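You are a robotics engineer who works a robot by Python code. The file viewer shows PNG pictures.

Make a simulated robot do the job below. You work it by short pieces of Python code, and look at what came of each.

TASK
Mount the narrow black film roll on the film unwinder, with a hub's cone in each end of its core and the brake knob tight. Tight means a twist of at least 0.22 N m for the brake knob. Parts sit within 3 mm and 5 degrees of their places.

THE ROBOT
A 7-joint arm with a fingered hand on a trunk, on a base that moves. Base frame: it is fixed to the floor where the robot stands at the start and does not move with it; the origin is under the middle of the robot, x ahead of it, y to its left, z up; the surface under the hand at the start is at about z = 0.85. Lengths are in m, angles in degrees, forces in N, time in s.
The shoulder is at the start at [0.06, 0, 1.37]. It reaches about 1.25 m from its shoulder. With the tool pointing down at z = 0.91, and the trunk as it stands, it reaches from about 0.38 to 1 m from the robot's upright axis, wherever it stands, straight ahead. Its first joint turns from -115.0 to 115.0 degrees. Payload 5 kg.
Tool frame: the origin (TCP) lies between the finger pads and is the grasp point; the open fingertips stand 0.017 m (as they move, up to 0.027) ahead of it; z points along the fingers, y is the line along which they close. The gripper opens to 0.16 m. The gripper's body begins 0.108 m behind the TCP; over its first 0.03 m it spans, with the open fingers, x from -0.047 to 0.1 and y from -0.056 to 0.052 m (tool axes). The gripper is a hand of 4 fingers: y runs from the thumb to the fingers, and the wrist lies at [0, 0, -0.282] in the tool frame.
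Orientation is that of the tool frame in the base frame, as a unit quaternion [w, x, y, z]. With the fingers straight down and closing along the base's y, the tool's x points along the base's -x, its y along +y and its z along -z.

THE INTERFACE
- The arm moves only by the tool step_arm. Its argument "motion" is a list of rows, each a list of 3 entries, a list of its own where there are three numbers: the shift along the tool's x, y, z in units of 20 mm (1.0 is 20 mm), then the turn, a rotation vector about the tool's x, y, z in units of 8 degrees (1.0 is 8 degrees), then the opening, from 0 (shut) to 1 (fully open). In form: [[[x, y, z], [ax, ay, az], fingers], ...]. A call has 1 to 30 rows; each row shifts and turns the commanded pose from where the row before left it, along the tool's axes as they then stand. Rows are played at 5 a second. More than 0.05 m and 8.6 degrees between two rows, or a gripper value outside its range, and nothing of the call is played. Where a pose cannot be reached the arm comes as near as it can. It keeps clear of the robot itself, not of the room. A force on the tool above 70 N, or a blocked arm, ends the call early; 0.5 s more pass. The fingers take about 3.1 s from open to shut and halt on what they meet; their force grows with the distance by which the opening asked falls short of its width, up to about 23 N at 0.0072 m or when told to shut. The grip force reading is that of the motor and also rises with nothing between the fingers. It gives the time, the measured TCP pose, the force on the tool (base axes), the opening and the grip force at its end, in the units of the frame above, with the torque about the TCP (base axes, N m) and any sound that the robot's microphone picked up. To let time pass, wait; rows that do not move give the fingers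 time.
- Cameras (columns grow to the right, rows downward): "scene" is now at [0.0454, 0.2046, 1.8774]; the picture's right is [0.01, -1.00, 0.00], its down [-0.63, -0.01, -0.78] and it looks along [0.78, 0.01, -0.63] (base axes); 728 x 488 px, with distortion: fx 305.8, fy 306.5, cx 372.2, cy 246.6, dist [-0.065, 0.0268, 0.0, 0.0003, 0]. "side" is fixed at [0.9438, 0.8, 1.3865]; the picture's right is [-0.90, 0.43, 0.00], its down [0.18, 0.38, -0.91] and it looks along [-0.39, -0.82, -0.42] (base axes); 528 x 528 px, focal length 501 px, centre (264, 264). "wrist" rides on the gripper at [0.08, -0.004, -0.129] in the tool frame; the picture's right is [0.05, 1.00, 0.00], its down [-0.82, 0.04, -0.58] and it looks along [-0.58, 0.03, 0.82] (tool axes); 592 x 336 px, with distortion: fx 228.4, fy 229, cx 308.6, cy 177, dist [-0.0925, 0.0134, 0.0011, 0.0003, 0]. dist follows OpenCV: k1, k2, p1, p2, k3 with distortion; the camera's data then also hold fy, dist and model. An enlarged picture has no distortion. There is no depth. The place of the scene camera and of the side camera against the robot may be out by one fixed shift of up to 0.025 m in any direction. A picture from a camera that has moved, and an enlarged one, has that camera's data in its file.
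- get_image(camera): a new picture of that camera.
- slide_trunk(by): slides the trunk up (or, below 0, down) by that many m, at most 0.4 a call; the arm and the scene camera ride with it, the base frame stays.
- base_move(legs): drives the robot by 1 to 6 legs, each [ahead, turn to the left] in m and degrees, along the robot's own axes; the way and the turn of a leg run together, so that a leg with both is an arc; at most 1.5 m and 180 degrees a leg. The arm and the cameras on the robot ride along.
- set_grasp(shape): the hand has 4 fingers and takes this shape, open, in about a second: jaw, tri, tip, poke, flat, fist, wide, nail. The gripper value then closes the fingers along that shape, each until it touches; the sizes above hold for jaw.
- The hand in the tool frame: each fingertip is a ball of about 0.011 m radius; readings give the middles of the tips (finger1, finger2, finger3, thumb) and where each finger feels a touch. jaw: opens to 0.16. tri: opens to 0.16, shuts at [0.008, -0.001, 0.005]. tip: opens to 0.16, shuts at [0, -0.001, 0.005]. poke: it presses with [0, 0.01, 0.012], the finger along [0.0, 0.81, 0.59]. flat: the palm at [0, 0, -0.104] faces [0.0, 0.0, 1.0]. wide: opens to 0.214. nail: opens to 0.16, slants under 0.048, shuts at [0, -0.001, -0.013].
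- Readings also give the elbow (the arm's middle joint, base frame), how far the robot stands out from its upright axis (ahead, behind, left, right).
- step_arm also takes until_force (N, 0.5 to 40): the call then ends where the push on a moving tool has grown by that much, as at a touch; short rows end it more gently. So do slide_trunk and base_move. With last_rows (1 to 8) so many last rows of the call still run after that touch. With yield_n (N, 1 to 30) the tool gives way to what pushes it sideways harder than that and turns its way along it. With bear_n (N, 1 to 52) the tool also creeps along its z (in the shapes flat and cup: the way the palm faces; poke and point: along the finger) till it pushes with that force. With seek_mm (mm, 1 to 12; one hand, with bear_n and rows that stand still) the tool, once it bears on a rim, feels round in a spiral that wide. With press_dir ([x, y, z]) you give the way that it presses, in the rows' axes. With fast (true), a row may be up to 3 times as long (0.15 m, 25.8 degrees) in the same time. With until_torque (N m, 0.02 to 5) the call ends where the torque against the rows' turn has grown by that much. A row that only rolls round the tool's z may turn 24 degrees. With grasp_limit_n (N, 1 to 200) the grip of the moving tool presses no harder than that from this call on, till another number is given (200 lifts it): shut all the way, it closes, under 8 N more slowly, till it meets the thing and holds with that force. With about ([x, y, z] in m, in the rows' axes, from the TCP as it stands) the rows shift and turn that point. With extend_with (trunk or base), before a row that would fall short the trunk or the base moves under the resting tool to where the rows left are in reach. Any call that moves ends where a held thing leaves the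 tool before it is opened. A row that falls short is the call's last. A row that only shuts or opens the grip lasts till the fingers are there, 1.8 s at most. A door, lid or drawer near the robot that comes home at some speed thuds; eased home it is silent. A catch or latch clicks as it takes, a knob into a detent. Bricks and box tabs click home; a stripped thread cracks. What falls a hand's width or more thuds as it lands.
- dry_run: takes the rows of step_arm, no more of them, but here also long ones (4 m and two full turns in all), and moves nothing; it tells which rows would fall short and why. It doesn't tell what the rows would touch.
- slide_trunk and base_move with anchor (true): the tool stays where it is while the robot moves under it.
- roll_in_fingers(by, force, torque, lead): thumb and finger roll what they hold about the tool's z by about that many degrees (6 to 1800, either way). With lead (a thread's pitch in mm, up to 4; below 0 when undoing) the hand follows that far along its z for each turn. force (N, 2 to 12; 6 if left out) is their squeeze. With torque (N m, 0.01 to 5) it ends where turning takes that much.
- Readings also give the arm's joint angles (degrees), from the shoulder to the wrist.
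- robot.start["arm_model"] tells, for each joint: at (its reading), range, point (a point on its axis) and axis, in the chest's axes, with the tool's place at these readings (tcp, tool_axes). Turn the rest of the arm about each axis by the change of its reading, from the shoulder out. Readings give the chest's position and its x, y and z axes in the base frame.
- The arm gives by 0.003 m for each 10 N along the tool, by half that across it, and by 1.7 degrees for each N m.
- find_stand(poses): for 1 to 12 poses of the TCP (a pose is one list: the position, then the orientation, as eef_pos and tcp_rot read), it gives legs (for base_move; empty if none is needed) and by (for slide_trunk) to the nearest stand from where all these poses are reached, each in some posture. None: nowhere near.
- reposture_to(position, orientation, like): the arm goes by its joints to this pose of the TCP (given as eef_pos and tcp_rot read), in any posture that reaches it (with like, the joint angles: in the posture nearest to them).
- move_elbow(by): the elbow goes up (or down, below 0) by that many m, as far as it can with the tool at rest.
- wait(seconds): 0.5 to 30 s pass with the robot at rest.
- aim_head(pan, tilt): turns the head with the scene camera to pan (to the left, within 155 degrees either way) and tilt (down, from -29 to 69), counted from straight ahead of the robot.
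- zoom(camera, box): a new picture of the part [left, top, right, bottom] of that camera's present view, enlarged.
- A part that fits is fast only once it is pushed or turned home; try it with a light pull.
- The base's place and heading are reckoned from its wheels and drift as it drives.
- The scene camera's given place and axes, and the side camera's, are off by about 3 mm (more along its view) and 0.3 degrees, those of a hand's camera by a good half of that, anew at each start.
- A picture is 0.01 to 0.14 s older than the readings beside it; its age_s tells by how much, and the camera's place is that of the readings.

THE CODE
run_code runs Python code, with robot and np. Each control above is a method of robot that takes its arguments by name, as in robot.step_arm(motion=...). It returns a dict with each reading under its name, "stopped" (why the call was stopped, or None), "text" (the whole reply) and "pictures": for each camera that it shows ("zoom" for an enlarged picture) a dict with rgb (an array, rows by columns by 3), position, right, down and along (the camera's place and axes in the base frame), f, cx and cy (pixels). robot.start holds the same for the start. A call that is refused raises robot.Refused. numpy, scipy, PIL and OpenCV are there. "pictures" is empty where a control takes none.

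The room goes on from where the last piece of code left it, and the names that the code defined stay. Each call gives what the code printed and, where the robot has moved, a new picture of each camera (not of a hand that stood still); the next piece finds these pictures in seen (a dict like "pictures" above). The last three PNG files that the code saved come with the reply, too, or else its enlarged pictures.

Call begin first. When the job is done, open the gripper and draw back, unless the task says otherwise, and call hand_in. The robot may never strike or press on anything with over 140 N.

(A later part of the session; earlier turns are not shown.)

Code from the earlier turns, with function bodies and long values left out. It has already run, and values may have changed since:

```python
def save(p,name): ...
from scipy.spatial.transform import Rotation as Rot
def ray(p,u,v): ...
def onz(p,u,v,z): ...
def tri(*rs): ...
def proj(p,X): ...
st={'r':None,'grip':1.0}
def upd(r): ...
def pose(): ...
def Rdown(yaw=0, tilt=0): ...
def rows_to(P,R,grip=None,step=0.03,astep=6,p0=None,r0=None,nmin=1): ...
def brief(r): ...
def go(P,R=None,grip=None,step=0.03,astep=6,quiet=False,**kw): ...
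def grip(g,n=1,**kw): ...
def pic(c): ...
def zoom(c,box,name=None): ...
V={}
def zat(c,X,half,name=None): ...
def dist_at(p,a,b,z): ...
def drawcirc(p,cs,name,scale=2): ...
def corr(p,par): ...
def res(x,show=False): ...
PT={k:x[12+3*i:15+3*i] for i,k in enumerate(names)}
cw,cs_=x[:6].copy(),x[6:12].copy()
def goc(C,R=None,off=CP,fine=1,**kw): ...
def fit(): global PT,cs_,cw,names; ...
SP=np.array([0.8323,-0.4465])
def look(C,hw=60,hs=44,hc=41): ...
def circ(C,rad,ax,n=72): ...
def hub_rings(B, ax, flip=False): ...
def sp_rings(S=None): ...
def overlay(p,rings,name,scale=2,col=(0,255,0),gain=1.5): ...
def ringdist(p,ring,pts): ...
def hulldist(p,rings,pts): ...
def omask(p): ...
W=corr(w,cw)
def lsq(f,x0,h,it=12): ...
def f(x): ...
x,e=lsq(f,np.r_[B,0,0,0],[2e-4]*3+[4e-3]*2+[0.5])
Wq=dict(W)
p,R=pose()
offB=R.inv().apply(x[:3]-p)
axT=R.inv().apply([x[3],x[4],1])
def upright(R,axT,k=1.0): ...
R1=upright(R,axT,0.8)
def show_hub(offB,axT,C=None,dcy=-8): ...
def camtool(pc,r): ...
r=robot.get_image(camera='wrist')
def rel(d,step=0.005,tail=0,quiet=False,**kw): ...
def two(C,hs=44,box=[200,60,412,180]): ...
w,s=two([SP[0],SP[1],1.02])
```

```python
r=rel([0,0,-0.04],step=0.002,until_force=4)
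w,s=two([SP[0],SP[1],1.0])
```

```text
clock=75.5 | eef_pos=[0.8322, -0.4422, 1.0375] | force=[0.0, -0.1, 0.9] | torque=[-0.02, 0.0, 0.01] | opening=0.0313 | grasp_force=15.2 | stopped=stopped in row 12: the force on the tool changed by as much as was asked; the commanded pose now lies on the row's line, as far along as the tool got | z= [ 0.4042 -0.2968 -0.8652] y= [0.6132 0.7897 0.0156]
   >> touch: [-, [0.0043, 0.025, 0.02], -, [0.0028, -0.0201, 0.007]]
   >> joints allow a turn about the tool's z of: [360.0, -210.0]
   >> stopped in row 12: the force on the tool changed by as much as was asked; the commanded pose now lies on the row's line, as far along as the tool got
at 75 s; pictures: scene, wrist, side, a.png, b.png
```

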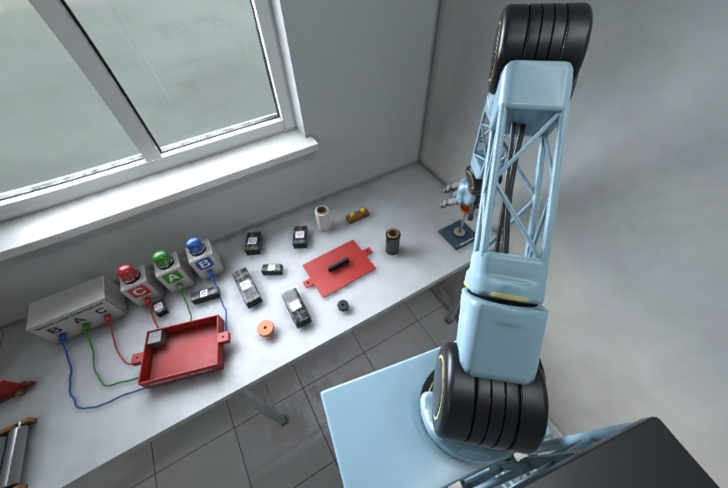

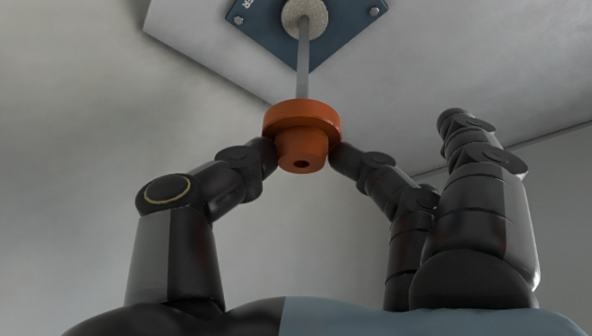

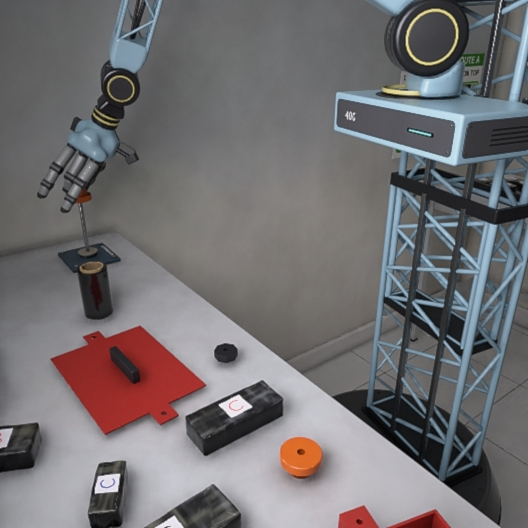

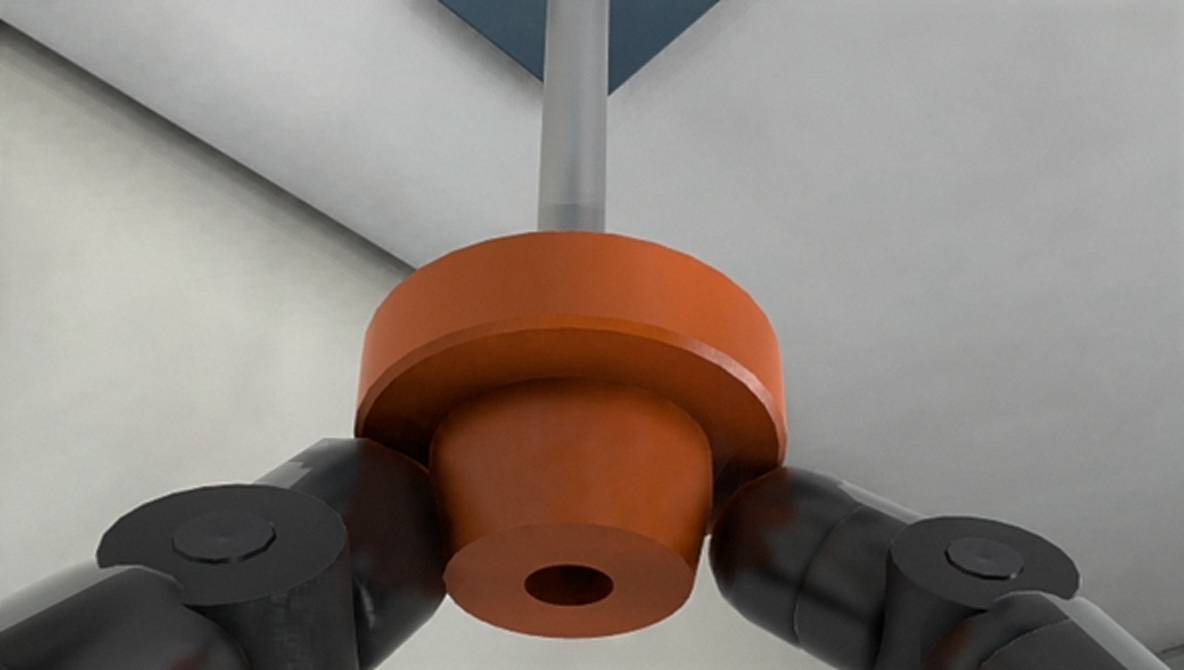

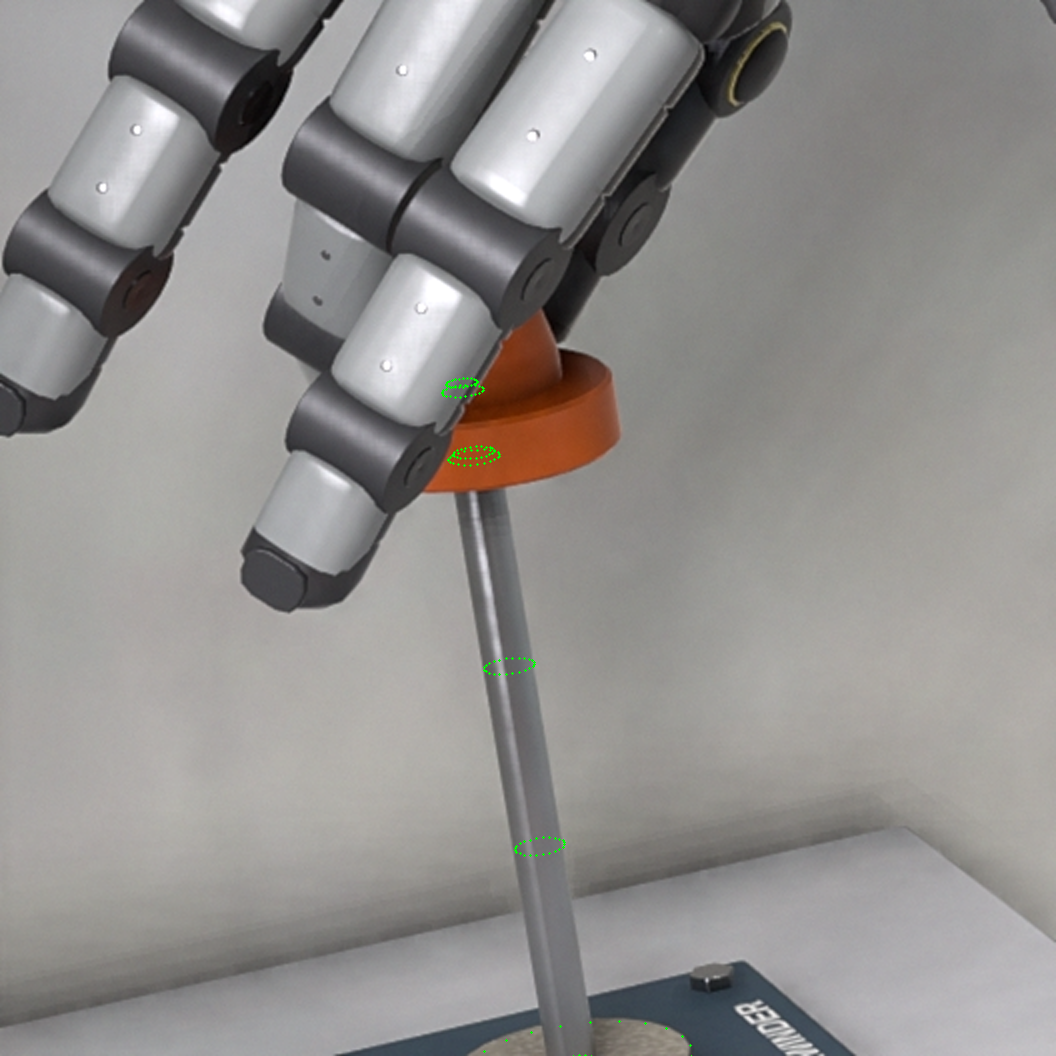

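```python
rel([-0.0004,-0.0006,0.0005],tail=2)
r=rel([0,0,-0.02],step=0.001,until_force=5)
w,s=two([SP[0],SP[1],1.0])
```

```text
clock=76.1 | eef_pos=[0.8316, -0.4423, 1.0388] | force=[-0.2, 0.2, -0.3] | torque=[0.0, 0.01, -0.01] | opening=0.0311 | grasp_force=14.8 | stopped=None | z= [ 0.4042 -0.2968 -0.8652] y= [0.6132 0.7897 0.0156]
   >> mean force: [0.58, 0.15, 0.41]
   >> touch: [-, [0.005, 0.0254, 0.018], -, [0.0018, -0.0209, 0.0057]]
   >> joints allow a turn about the tool's z of: [360.0, -210.0]
clock=80.4 | eef_pos=[0.8326, -0.4418, 1.0183] | force=[1.2, -1.8, -0.7] | torque=[0.0, -0.04, 0.0] | opening=0.031 | grasp_force=15.4 | stopped=None | z= [ 0.4042 -0.2968 -0.8652] y= [0.6132 0.7897 0.0156]
   >> touch: [-, [0.0045, 0.0245, 0.019], -, [0.0023, -0.0203, 0.0058]]
   >> joints allow a turn about the tool's z of: [360.0, -210.0]
at 80 s; pictures: scene, wrist, side, a.png, b.png
```

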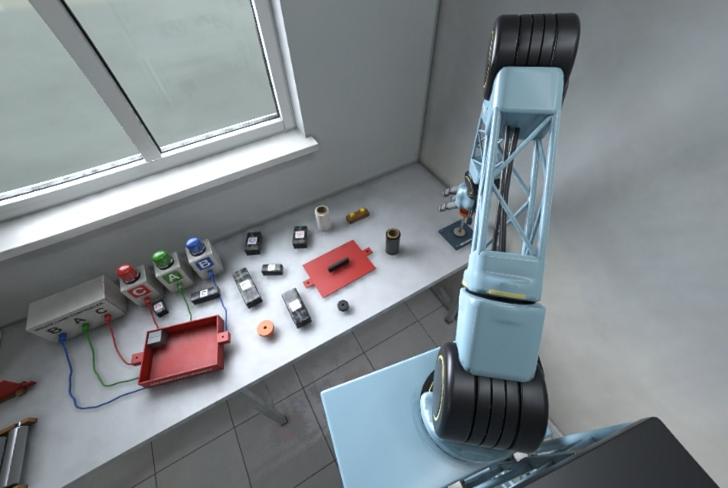

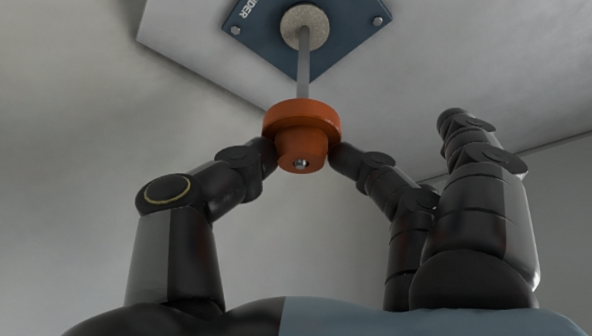

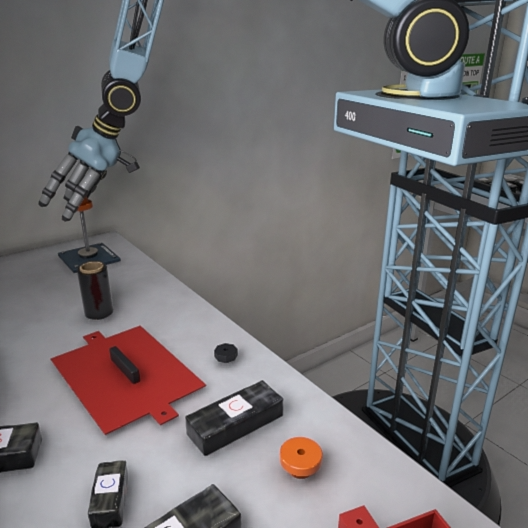

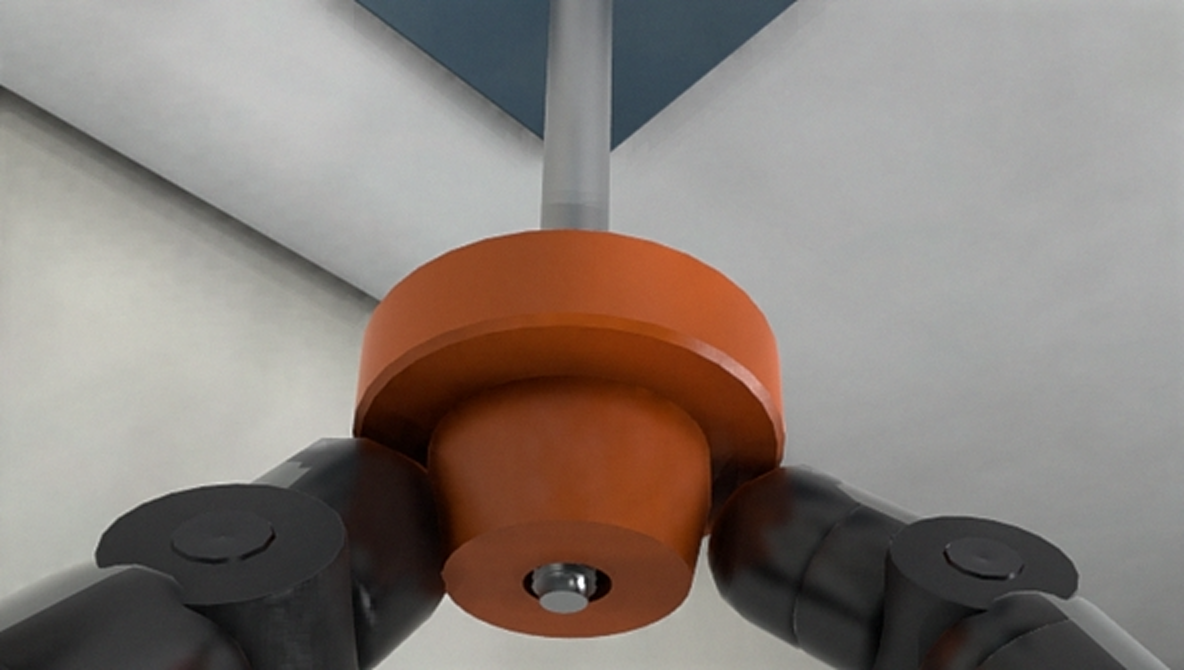

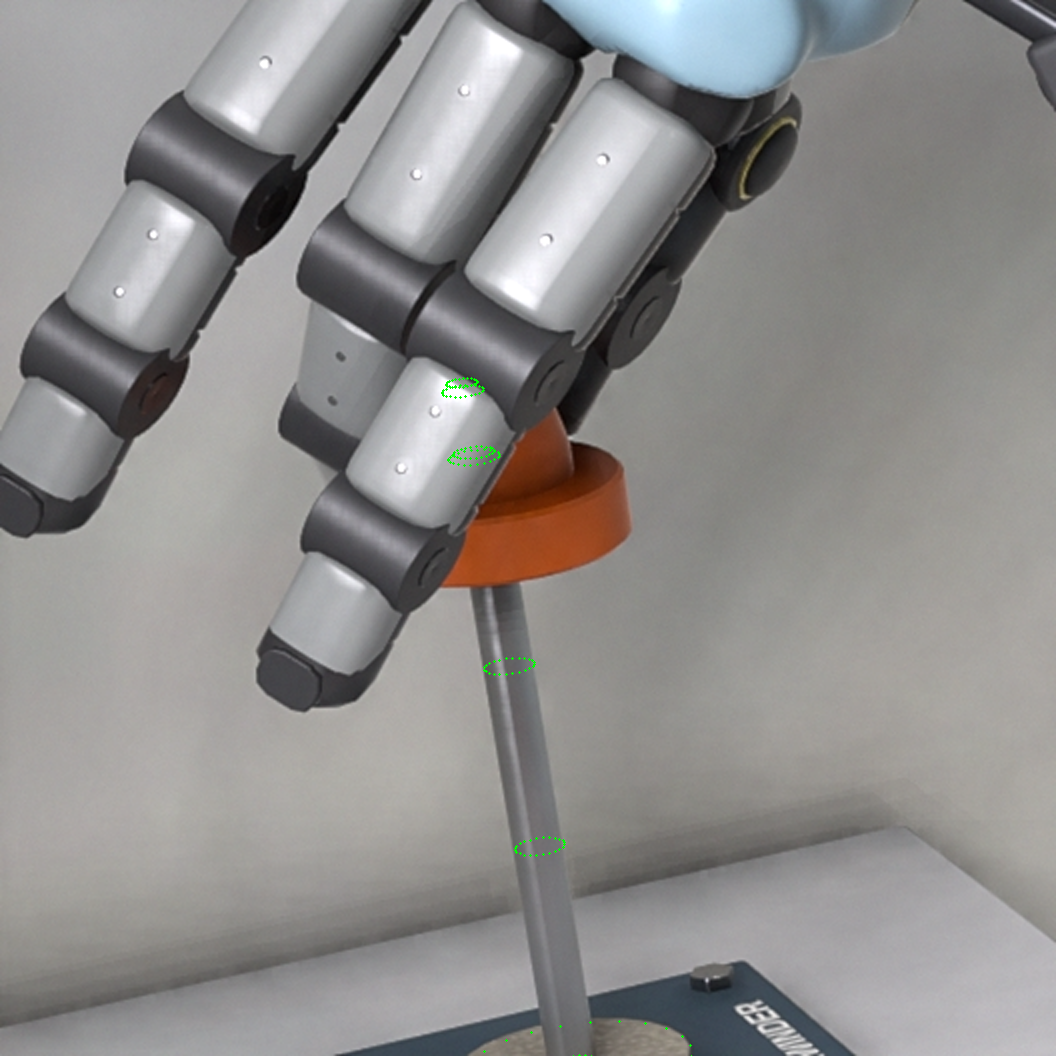

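```python
r=rel([0,0,-0.045],step=0.003,until_force=6,tail=2)
if not r['stopped']:
    r=rel([0,0,-0.045],step=0.003,until_force=6,tail=2)
zat('side',[SP[0],SP[1],0.96],55,'a.png');
```

```text
clock=84.0 | eef_pos=[0.8327, -0.4419, 0.9732] | force=[1.2, -3.7, 0.3] | torque=[0.03, 0.01, 0.01] | opening=0.031 | grasp_force=15.4 | stopped=None | z= [ 0.4042 -0.2968 -0.8652] y= [0.6132 0.7897 0.0156]
   >> mean force: [0.85, -3.1, 0.98]
   >> touch: [-, [0.0055, 0.0256, 0.0191], -, [0.002, -0.0204, 0.0065]]
   >> joints allow a turn about the tool's z of: [360.0, -200.0]
clock=87.6 | eef_pos=[0.8348, -0.4428, 0.9286] | force=[-1.3, -3.4, -0.5] | torque=[0.02, -0.01, 0.01] | opening=0.031 | grasp_force=14.7 | stopped=None | z= [ 0.4019 -0.2981 -0.8658] y= [0.6138 0.7894 0.0132]
   >> mean force: [-1.62, -2.69, 0.4]
   >> touch: [-, [0.0053, 0.0233, 0.0182], -, [0.0022, -0.0199, 0.0053]]
   >> joints allow a turn about the tool's z of: [360.0, -200.0]
at 88 s; pictures: scene, wrist, side, a.png
```

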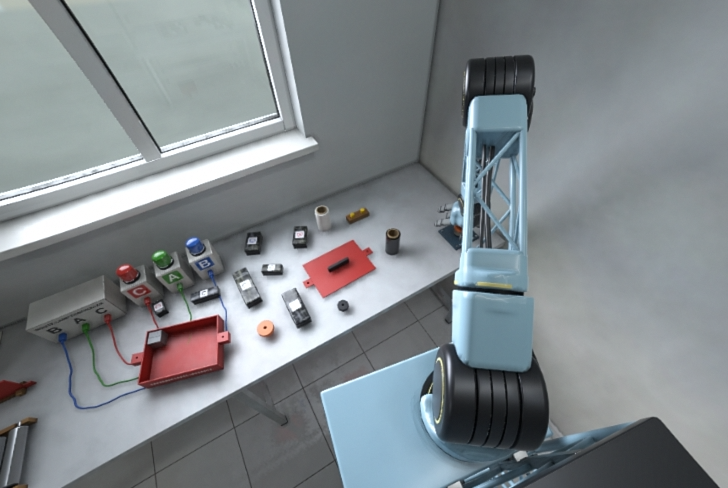

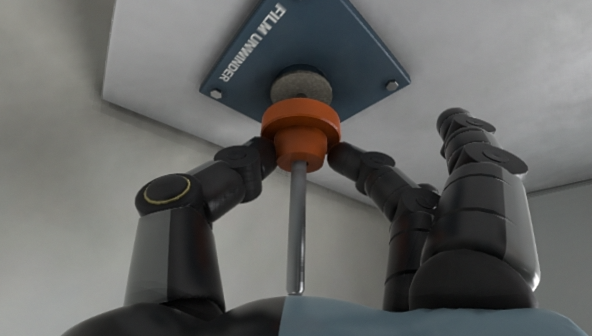

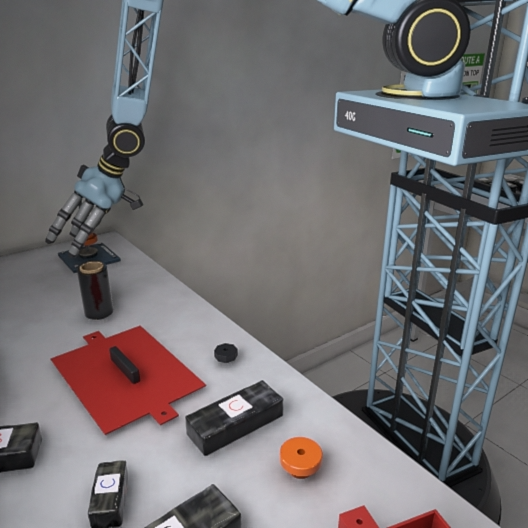

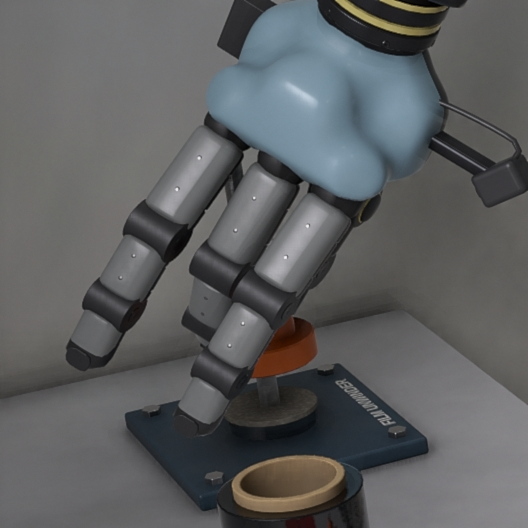

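```python
rel([-0.0005,-0.001,0],tail=2)
r=rel([0,0,-0.034],step=0.0015,until_force=5)
zat('side',[SP[0],SP[1],0.92],44,'a.png');zoom('wrist',[200,50,412,170],'b.png');
```

```text
clock=88.3 | eef_pos=[0.8343, -0.4415, 0.9274] | force=[1.4, -1.0, -0.7] | torque=[0.0, 0.0, 0.0] | opening=0.031 | grasp_force=15.0 | stopped=None | z= [ 0.4042 -0.2968 -0.8652] y= [0.6132 0.7897 0.0156]
   >> mean force: [-0.63, -0.72, 0.07]
   >> touch: [-, [0.0045, 0.0244, 0.0179], -, [0.0017, -0.0197, 0.005]]
   >> joints allow a turn about the tool's z of: [360.0, -200.0]
clock=92.8 | eef_pos=[0.8339, -0.4435, 0.9036] | force=[-0.2, 1.0, 1.0] | torque=[0.02, -0.03, -0.01] | opening=0.0312 | grasp_force=15.3 | stopped=stopped in row 20: the force on the tool changed by as much as was asked; the commanded pose now lies on the row's line, as far along as the tool got | z= [ 0.4049 -0.295  -0.8654] y= [0.6128 0.79   0.0175]
   >> touch: [-, [0.0051, 0.0238, 0.0176], -, [0.0021, -0.0201, 0.0055]]
   >> joints allow a turn about the tool's z of: [360.0, -200.0]
   >> stopped in row 20: the force on the tool changed by as much as was asked; the commanded pose now lies on the row's line, as far along as the tool got
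at 93 s; pictures: scene, wrist, side, a.png, b.png
```

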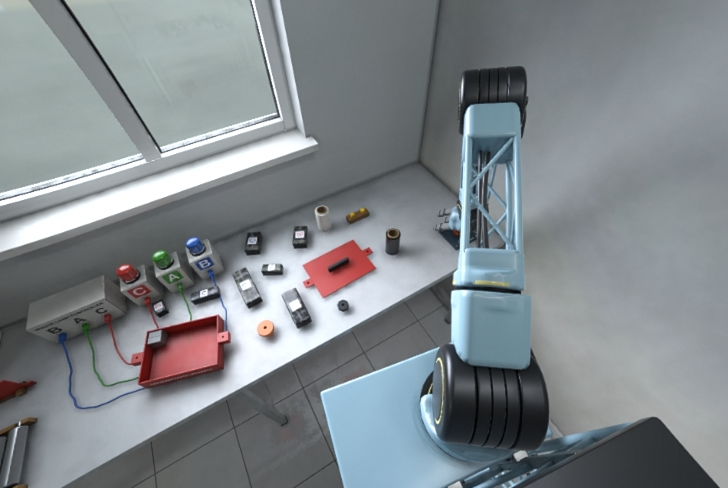

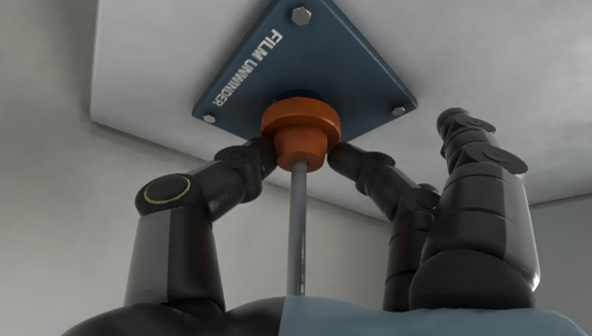

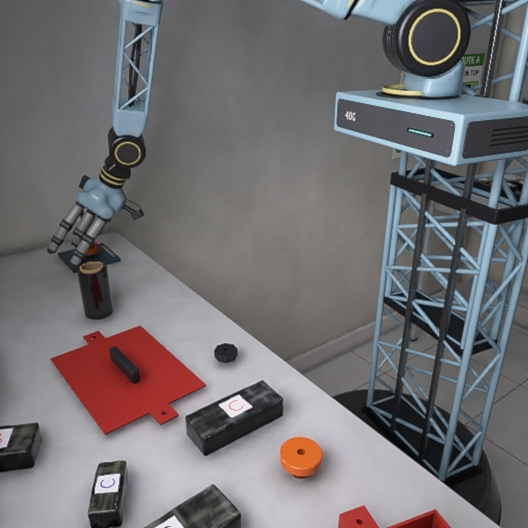

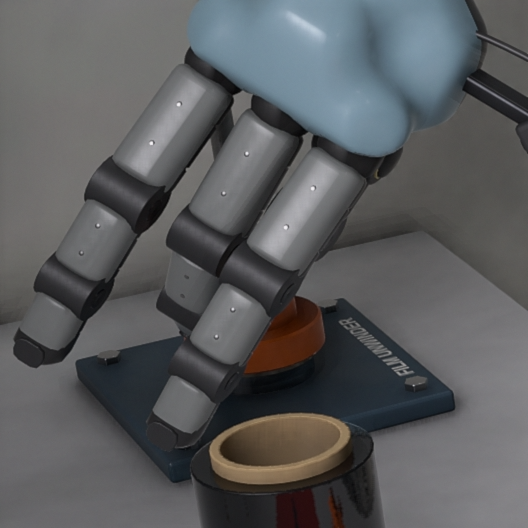

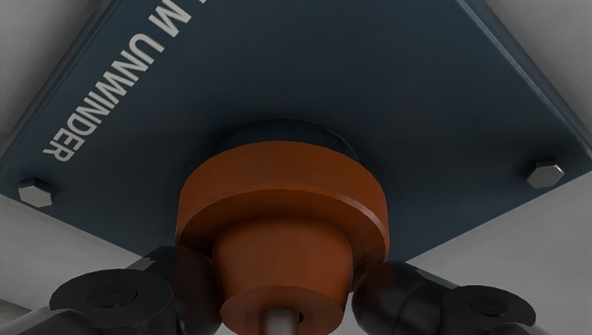

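```python
grip(0.42,n=3)
R=pose()[1]
rel(-0.06*R.apply([0,0,1]),step=0.008,until_force=6)
rel([-0.04,0.03,0.14],step=0.02,tail=2)
s=zat('side',[SP[0],SP[1],0.93],48);overlay(corr(s,cs_),sp_rings()+hub_rings([SP[0],SP[1],0.870],[0,0,1]),'a.png')
```

```text
clock=94.8 | eef_pos=[0.834, -0.4436, 0.9033] | force=[0.0, 0.0, -0.1] | torque=[-0.02, 0.0, 0.02] | opening=0.0657 | grasp_force=0.1 | stopped=None | z= [ 0.4042 -0.2968 -0.8652] y= [0.6132 0.7897 0.0156]
   >> mean force: [-0.35, 0.02, 0.34]
   >> joints allow a turn about the tool's z of: [360.0, -200.0]
clock=97.7 | eef_pos=[0.8093, -0.4236, 0.9539] | force=[0.3, 0.3, 0.1] | torque=[0.02, 0.0, -0.03] | opening=0.0657 | grasp_force=0.1 | stopped=None | z= [ 0.4042 -0.2968 -0.8652] y= [0.6132 0.7897 0.0156]
   >> joints allow a turn about the tool's z of: [360.0, -200.0]
clock=99.9 | eef_pos=[0.7692, -0.3965, 1.0935] | force=[-0.6, 0.4, 0.4] | torque=[0.0, 0.01, -0.01] | opening=0.0657 | grasp_force=0.0 | stopped=None | z= [ 0.4042 -0.2968 -0.8652] y= [0.6132 0.7897 0.0156]
   >> mean force: [-0.49, 0.53, 0.28]
   >> joints allow a turn about the tool's z of: [360.0, -200.0]
at 100 s; pictures: scene, wrist, side, a.png
```

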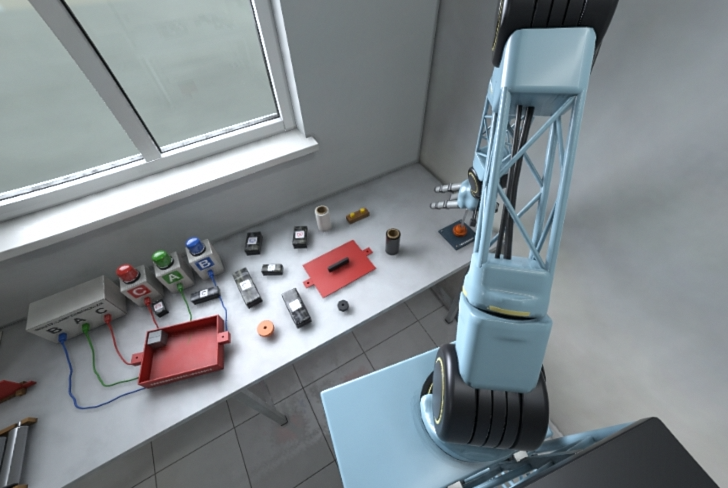

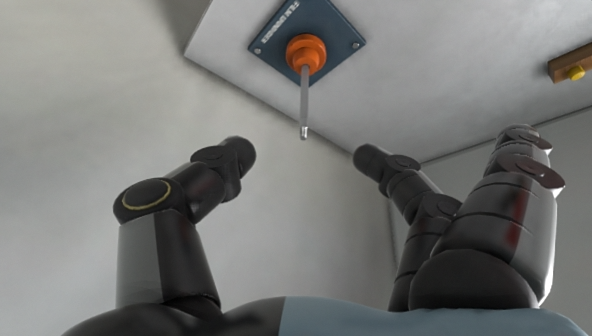

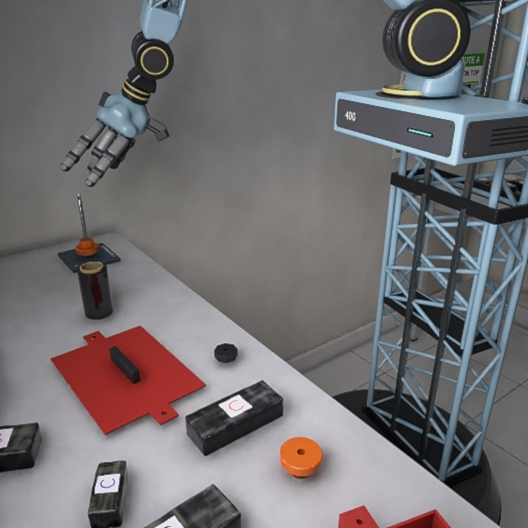

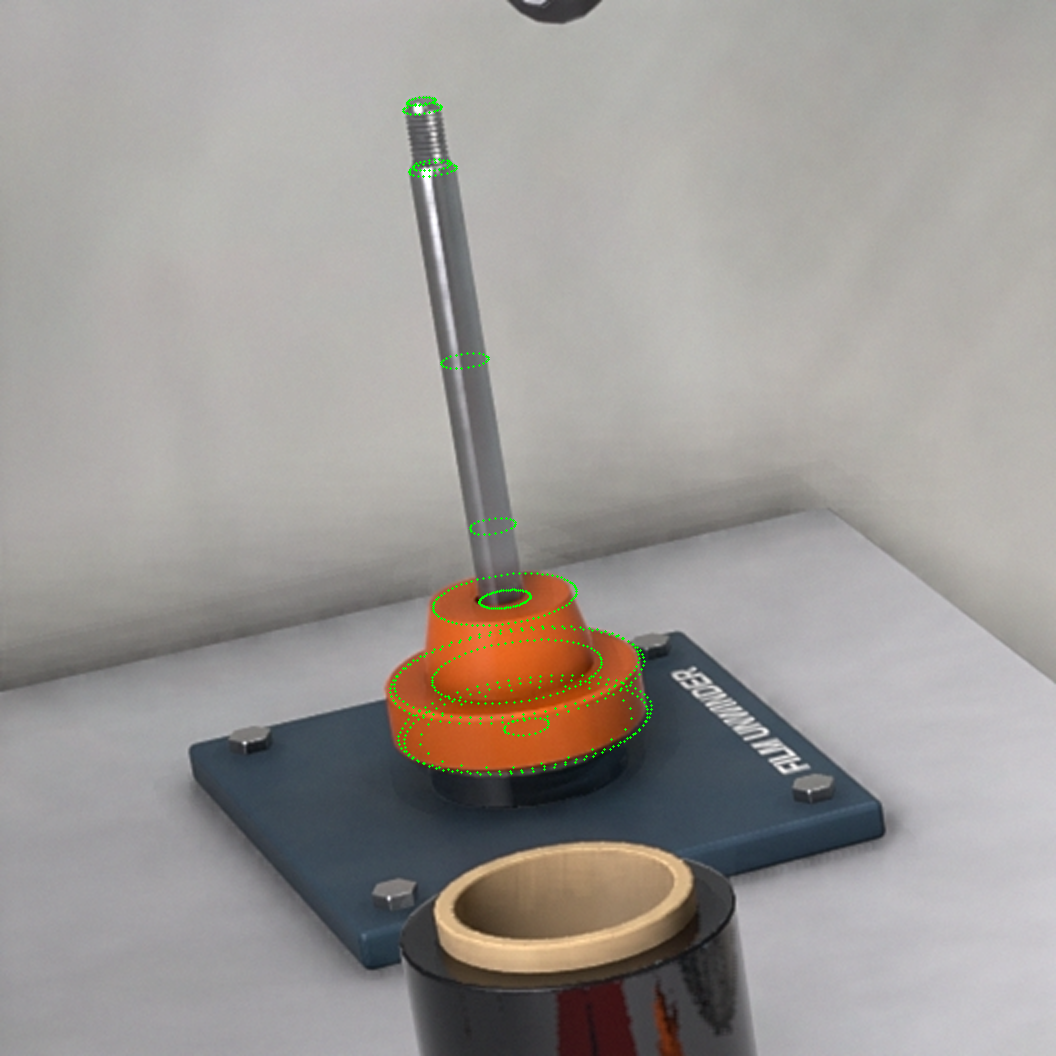

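```python
rel([0,0.08,0.02],step=0.02)
RR=Rdown(-20,0)
goc([0.80,-0.20,1.10],RR,off=np.zeros(3),fine=0,step=0.02,astep=4)
r=upd(robot.set_grasp(shape='jaw')); st['grip']=1.0
RL=PT['roll']
goc([RL[0],RL[1],1.03],RR,off=np.zeros(3),fine=0,step=0.02,grip=0.65)
grip(0.65,n=3)
w=zat('wrist',[RL[0],RL[1],0.93],60); s=zat('side',[RL[0],RL[1],0.93],55)
def roll_rings(B,ax=(0,0,1)):
    ax=np.array(ax,float);ax/=np.linalg.norm(ax);B=np.array(B)
    return [circ(B+ax*h,r,ax) for h,r in [(0,0.022),(0.005,0.0288),(0.103,0.0288),(0.108,0.022),(0.108,0.019)]]
overlay(corr(w,cw),roll_rings([RL[0],RL[1],0.8504]),'a.png');overlay(corr(s,cs_),roll_rings([RL[0],RL[1],0.8504]),'b.png')
zoom('scene',[290,190,420,277],'c.png');
```

```text
clock=101.3 | eef_pos=[0.7691, -0.315, 1.1137] | force=[0.1, -0.5, -0.2] | torque=[-0.03, 0.02, 0.03] | opening=0.0658 | grasp_force=0.1 | stopped=None | z= [ 0.4042 -0.2968 -0.8652] y= [0.6132 0.7897 0.0156]
   >> joints allow a turn about the tool's z of: [360.0, -210.0]
clock=103.5 | eef_pos=[0.8014, -0.1989, 1.1013] | force=[-0.5, 0.2, 0.1] | torque=[-0.02, 0.02, -0.02] | opening=0.0658 | grasp_force=0.1 | stopped=None | z= [ 0.0033 -0.0046 -1.    ] y= [ 0.3389  0.9408 -0.0033]
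   >> joints allow a turn about the tool's z of: [310.0, -130.0]
   centre [ 0.8014 -0.1989  1.1013]
clock=106.1 | eef_pos=[0.8551, -0.1494, 1.0279] | force=[-0.3, 0.8, 0.4] | torque=[0.0, 0.02, 0.01] | opening=0.1058 | grasp_force=0.1 | stopped=None | z= [-0.0043 -0.0013 -1.    ] y= [ 0.3445  0.9388 -0.0027]
   >> joints allow a turn about the tool's z of: [300.0, -140.0]
   centre [ 0.8551 -0.1494  1.0279]
clock=106.8 | eef_pos=[0.8549, -0.1492, 1.028] | force=[0.7, -0.6, 0.4] | torque=[0.01, 0.0, 0.01] | opening=0.1029 | grasp_force=0.0 | stopped=None | z= [-0.0023 -0.0016 -1.    ] y= [ 0.3445  0.9388 -0.0023]
   >> mean force: [-0.1, 0.0, -0.05]
   >> joints allow a turn about the tool's z of: [300.0, -140.0]
at 107 s; pictures: scene, wrist, side, a.png, b.png, c.png
```

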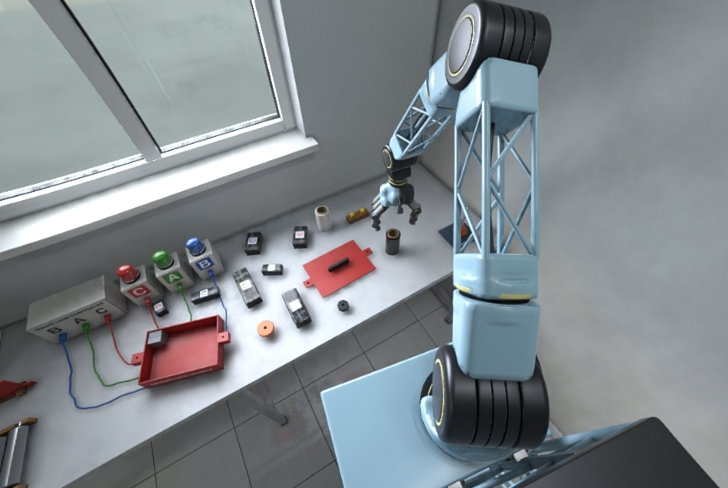

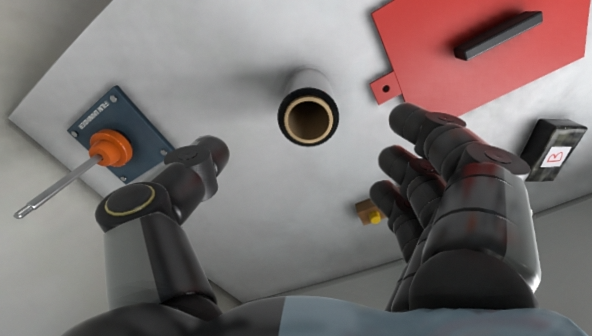

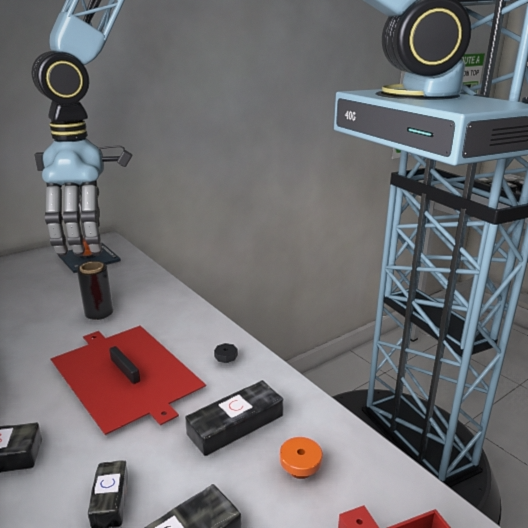

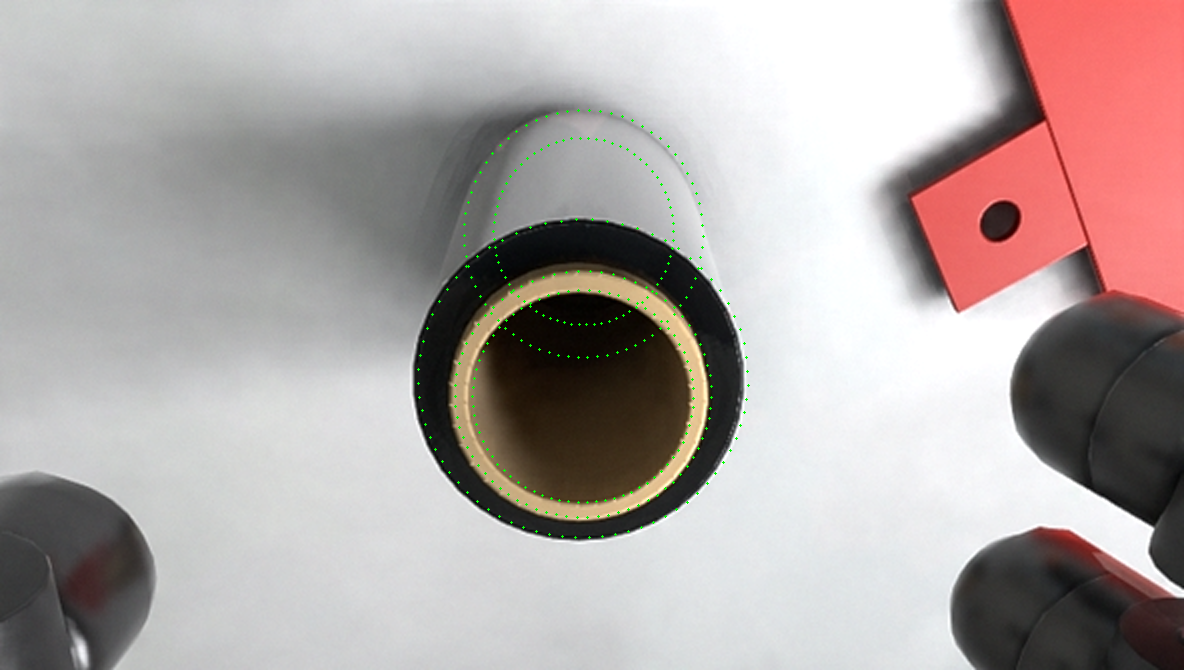

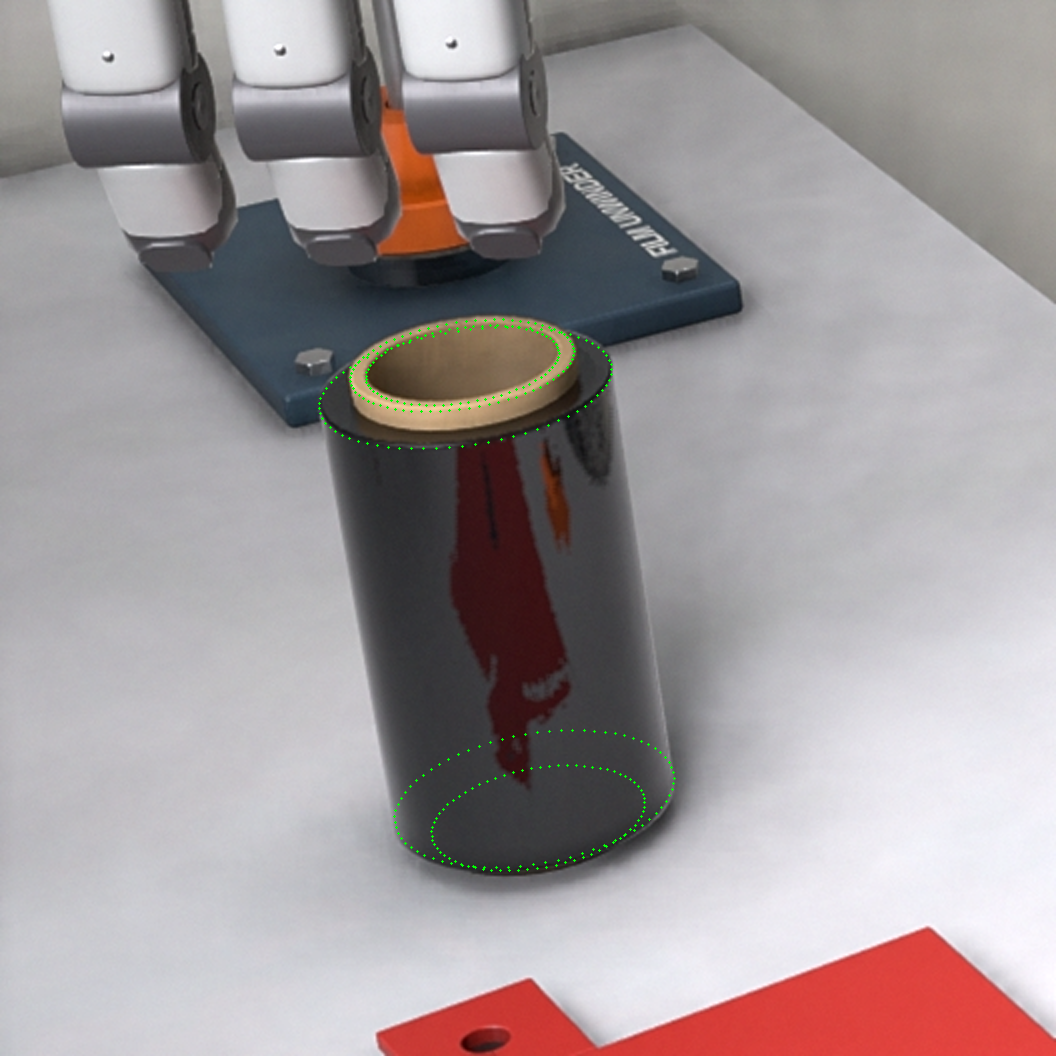

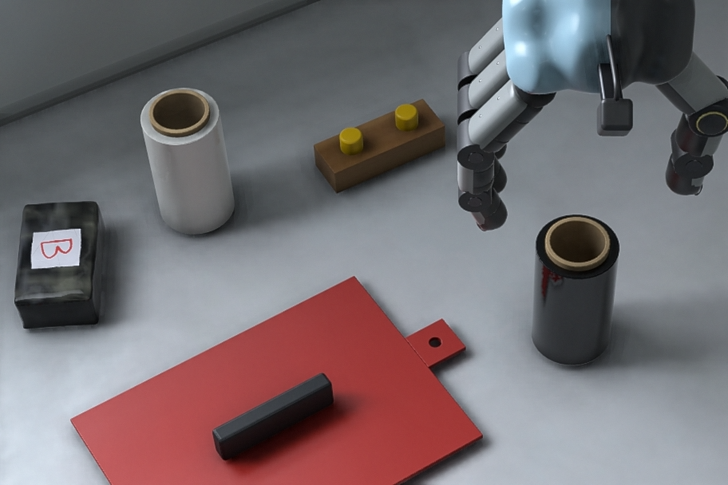

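```python
rel([0.0001,0.0008,-0.092],step=0.008,until_force=5)
r=grip(0.0,n=5,grasp_limit_n=20); print(r['fingertips'])
zoom('wrist',[170,80,440,240],'a.png'); zat('side',[RL[0],RL[1],0.91],55,'b.png');
```

```text
clock=111.0 | eef_pos=[0.8545, -0.1466, 0.9376] | force=[0.4, 0.2, 0.0] | torque=[-0.01, -0.01, -0.02] | opening=0.1029 | grasp_force=0.0 | stopped=None | z= [-0.0023 -0.0016 -1.    ] y= [ 0.3445  0.9388 -0.0023]
   >> joints allow a turn about the tool's z of: [300.0, -140.0]
clock=114.5 | eef_pos=[0.8547, -0.1466, 0.9377] | force=[0.6, 0.1, 0.6] | torque=[0.03, -0.01, -0.02] | opening=0.0438 | grasp_force=20.4 | stopped=None | z= [-0.0023 -0.0016 -1.    ] y= [ 0.3445  0.9388 -0.0023]
   >> mean force: [0.09, 0.0, 0.05]
   >> touch: [[0.0231, 0.0124, 0.006], [0.0008, 0.027, 0.006], [-0.0245, 0.0137, 0.0068], [-0.002, -0.031, 0.0034]]
   >> joints allow a turn about the tool's z of: [300.0, -140.0]
[[0.0298, 0.019, 0.006], [0.0002, 0.0357, 0.0054], [-0.0306, 0.0202, 0.0064], [0.0003, -0.0409, 0.0045]]
at 114 s; pictures: scene, wrist, side, a.png, b.png
```

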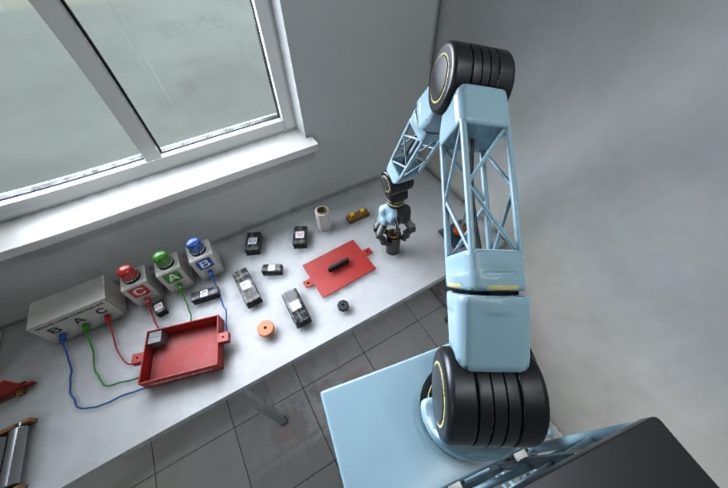

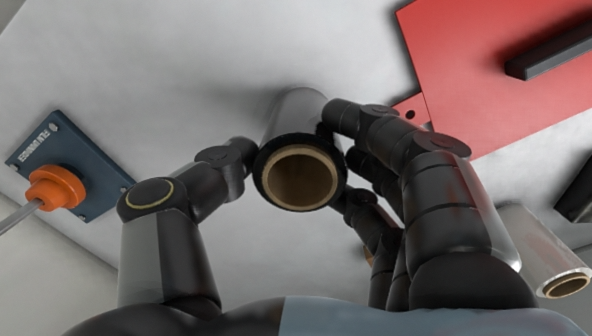

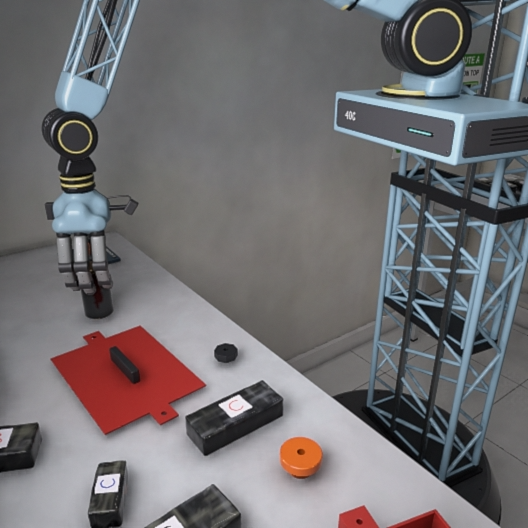

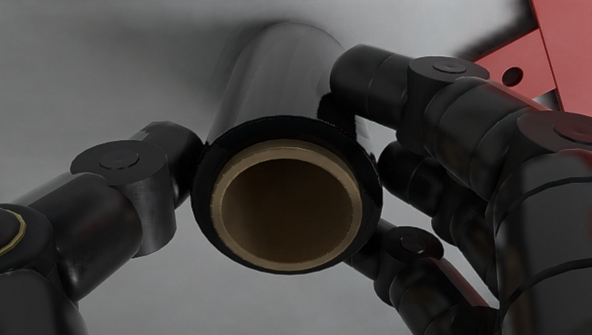

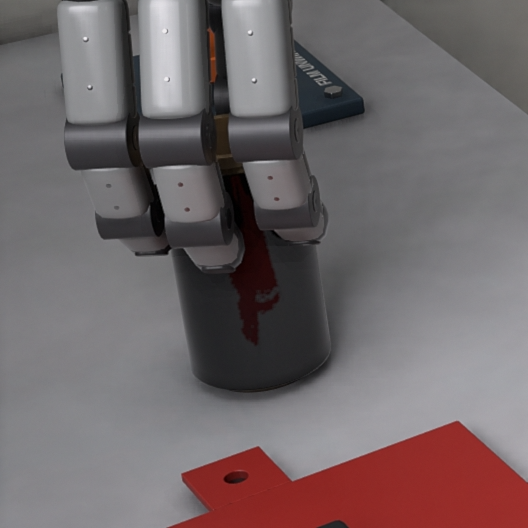

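```python
rel([0,0,0.03],step=0.005,tail=2)
if st['r']['grasp_force']>10:
    rel([0,0,0.17],step=0.017,tail=1)
    offR=np.array([0,-0.003,0.087])
    goc([SP[0],SP[1],1.045],RR,off=offR,fine=0,step=0.015)
    upd(robot.wait(seconds=0.7))
    p,R=pose();B=p+R.apply(offR)
    w=zoom('wrist',[170,20,440,240]); s=zat('side',[SP[0],SP[1],1.06],55); c=zat('scene',[SP[0],SP[1],1.02],41,'c.png')
    overlay(corr(w,cw),roll_rings(B)+sp_rings(),'a.png');overlay(corr(s,cs_),roll_rings(B)+sp_rings(),'b.png'); save(c,'c.png')
```

```text
clock=116.2 | eef_pos=[0.855, -0.1469, 0.9657] | force=[0.3, -0.1, -0.8] | torque=[0.01, 0.02, 0.0] | opening=0.0421 | grasp_force=20.2 | stopped=None | z= [-0.0023 -0.0016 -1.    ] y= [ 0.3445  0.9388 -0.0023]
   >> mean force: [0.17, 0.02, -1.72]
   >> touch: [[0.0245, 0.0121, 0.006], [0.0006, 0.0269, 0.0055], [-0.0245, 0.0136, 0.0064], [-0.0014, -0.0298, 0.0047]]
   >> joints allow a turn about the tool's z of: [300.0, -140.0]
clock=118.7 | eef_pos=[0.8558, -0.1472, 1.1365] | force=[0.5, -0.3, -1.8] | torque=[0.01, 0.02, 0.0] | opening=0.0421 | grasp_force=20.1 | stopped=None | z= [-0.0023 -0.0016 -1.    ] y= [ 0.3445  0.9388 -0.0023]
   >> touch: [[0.0239, 0.0117, 0.0062], [0.0008, 0.0274, 0.0059], [-0.0248, 0.0139, 0.0063], [-0.0016, -0.0299, 0.0041]]
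   >> joints allow a turn about the tool's z of: [300.0, -140.0]
clock=123.3 | eef_pos=[0.8327, -0.4439, 1.1327] | force=[0.2, 0.1, -1.9] | torque=[0.01, 0.02, -0.02] | opening=0.0421 | grasp_force=20.1 | stopped=None | z= [-0.002   0.0003 -1.    ] y= [ 0.3445  0.9388 -0.0003]
   >> touch: [[0.0243, 0.0126, 0.0059], [0.0009, 0.027, 0.0057], [-0.025, 0.0157, 0.0066], [-0.0024, -0.0293, 0.0044]]
   >> joints allow a turn about the tool's z of: [310.0, -100.0]
   centre [ 0.8315 -0.4467  1.0457]
at 124 s; pictures: scene, wrist, side, a.png, b.png, c.png
```

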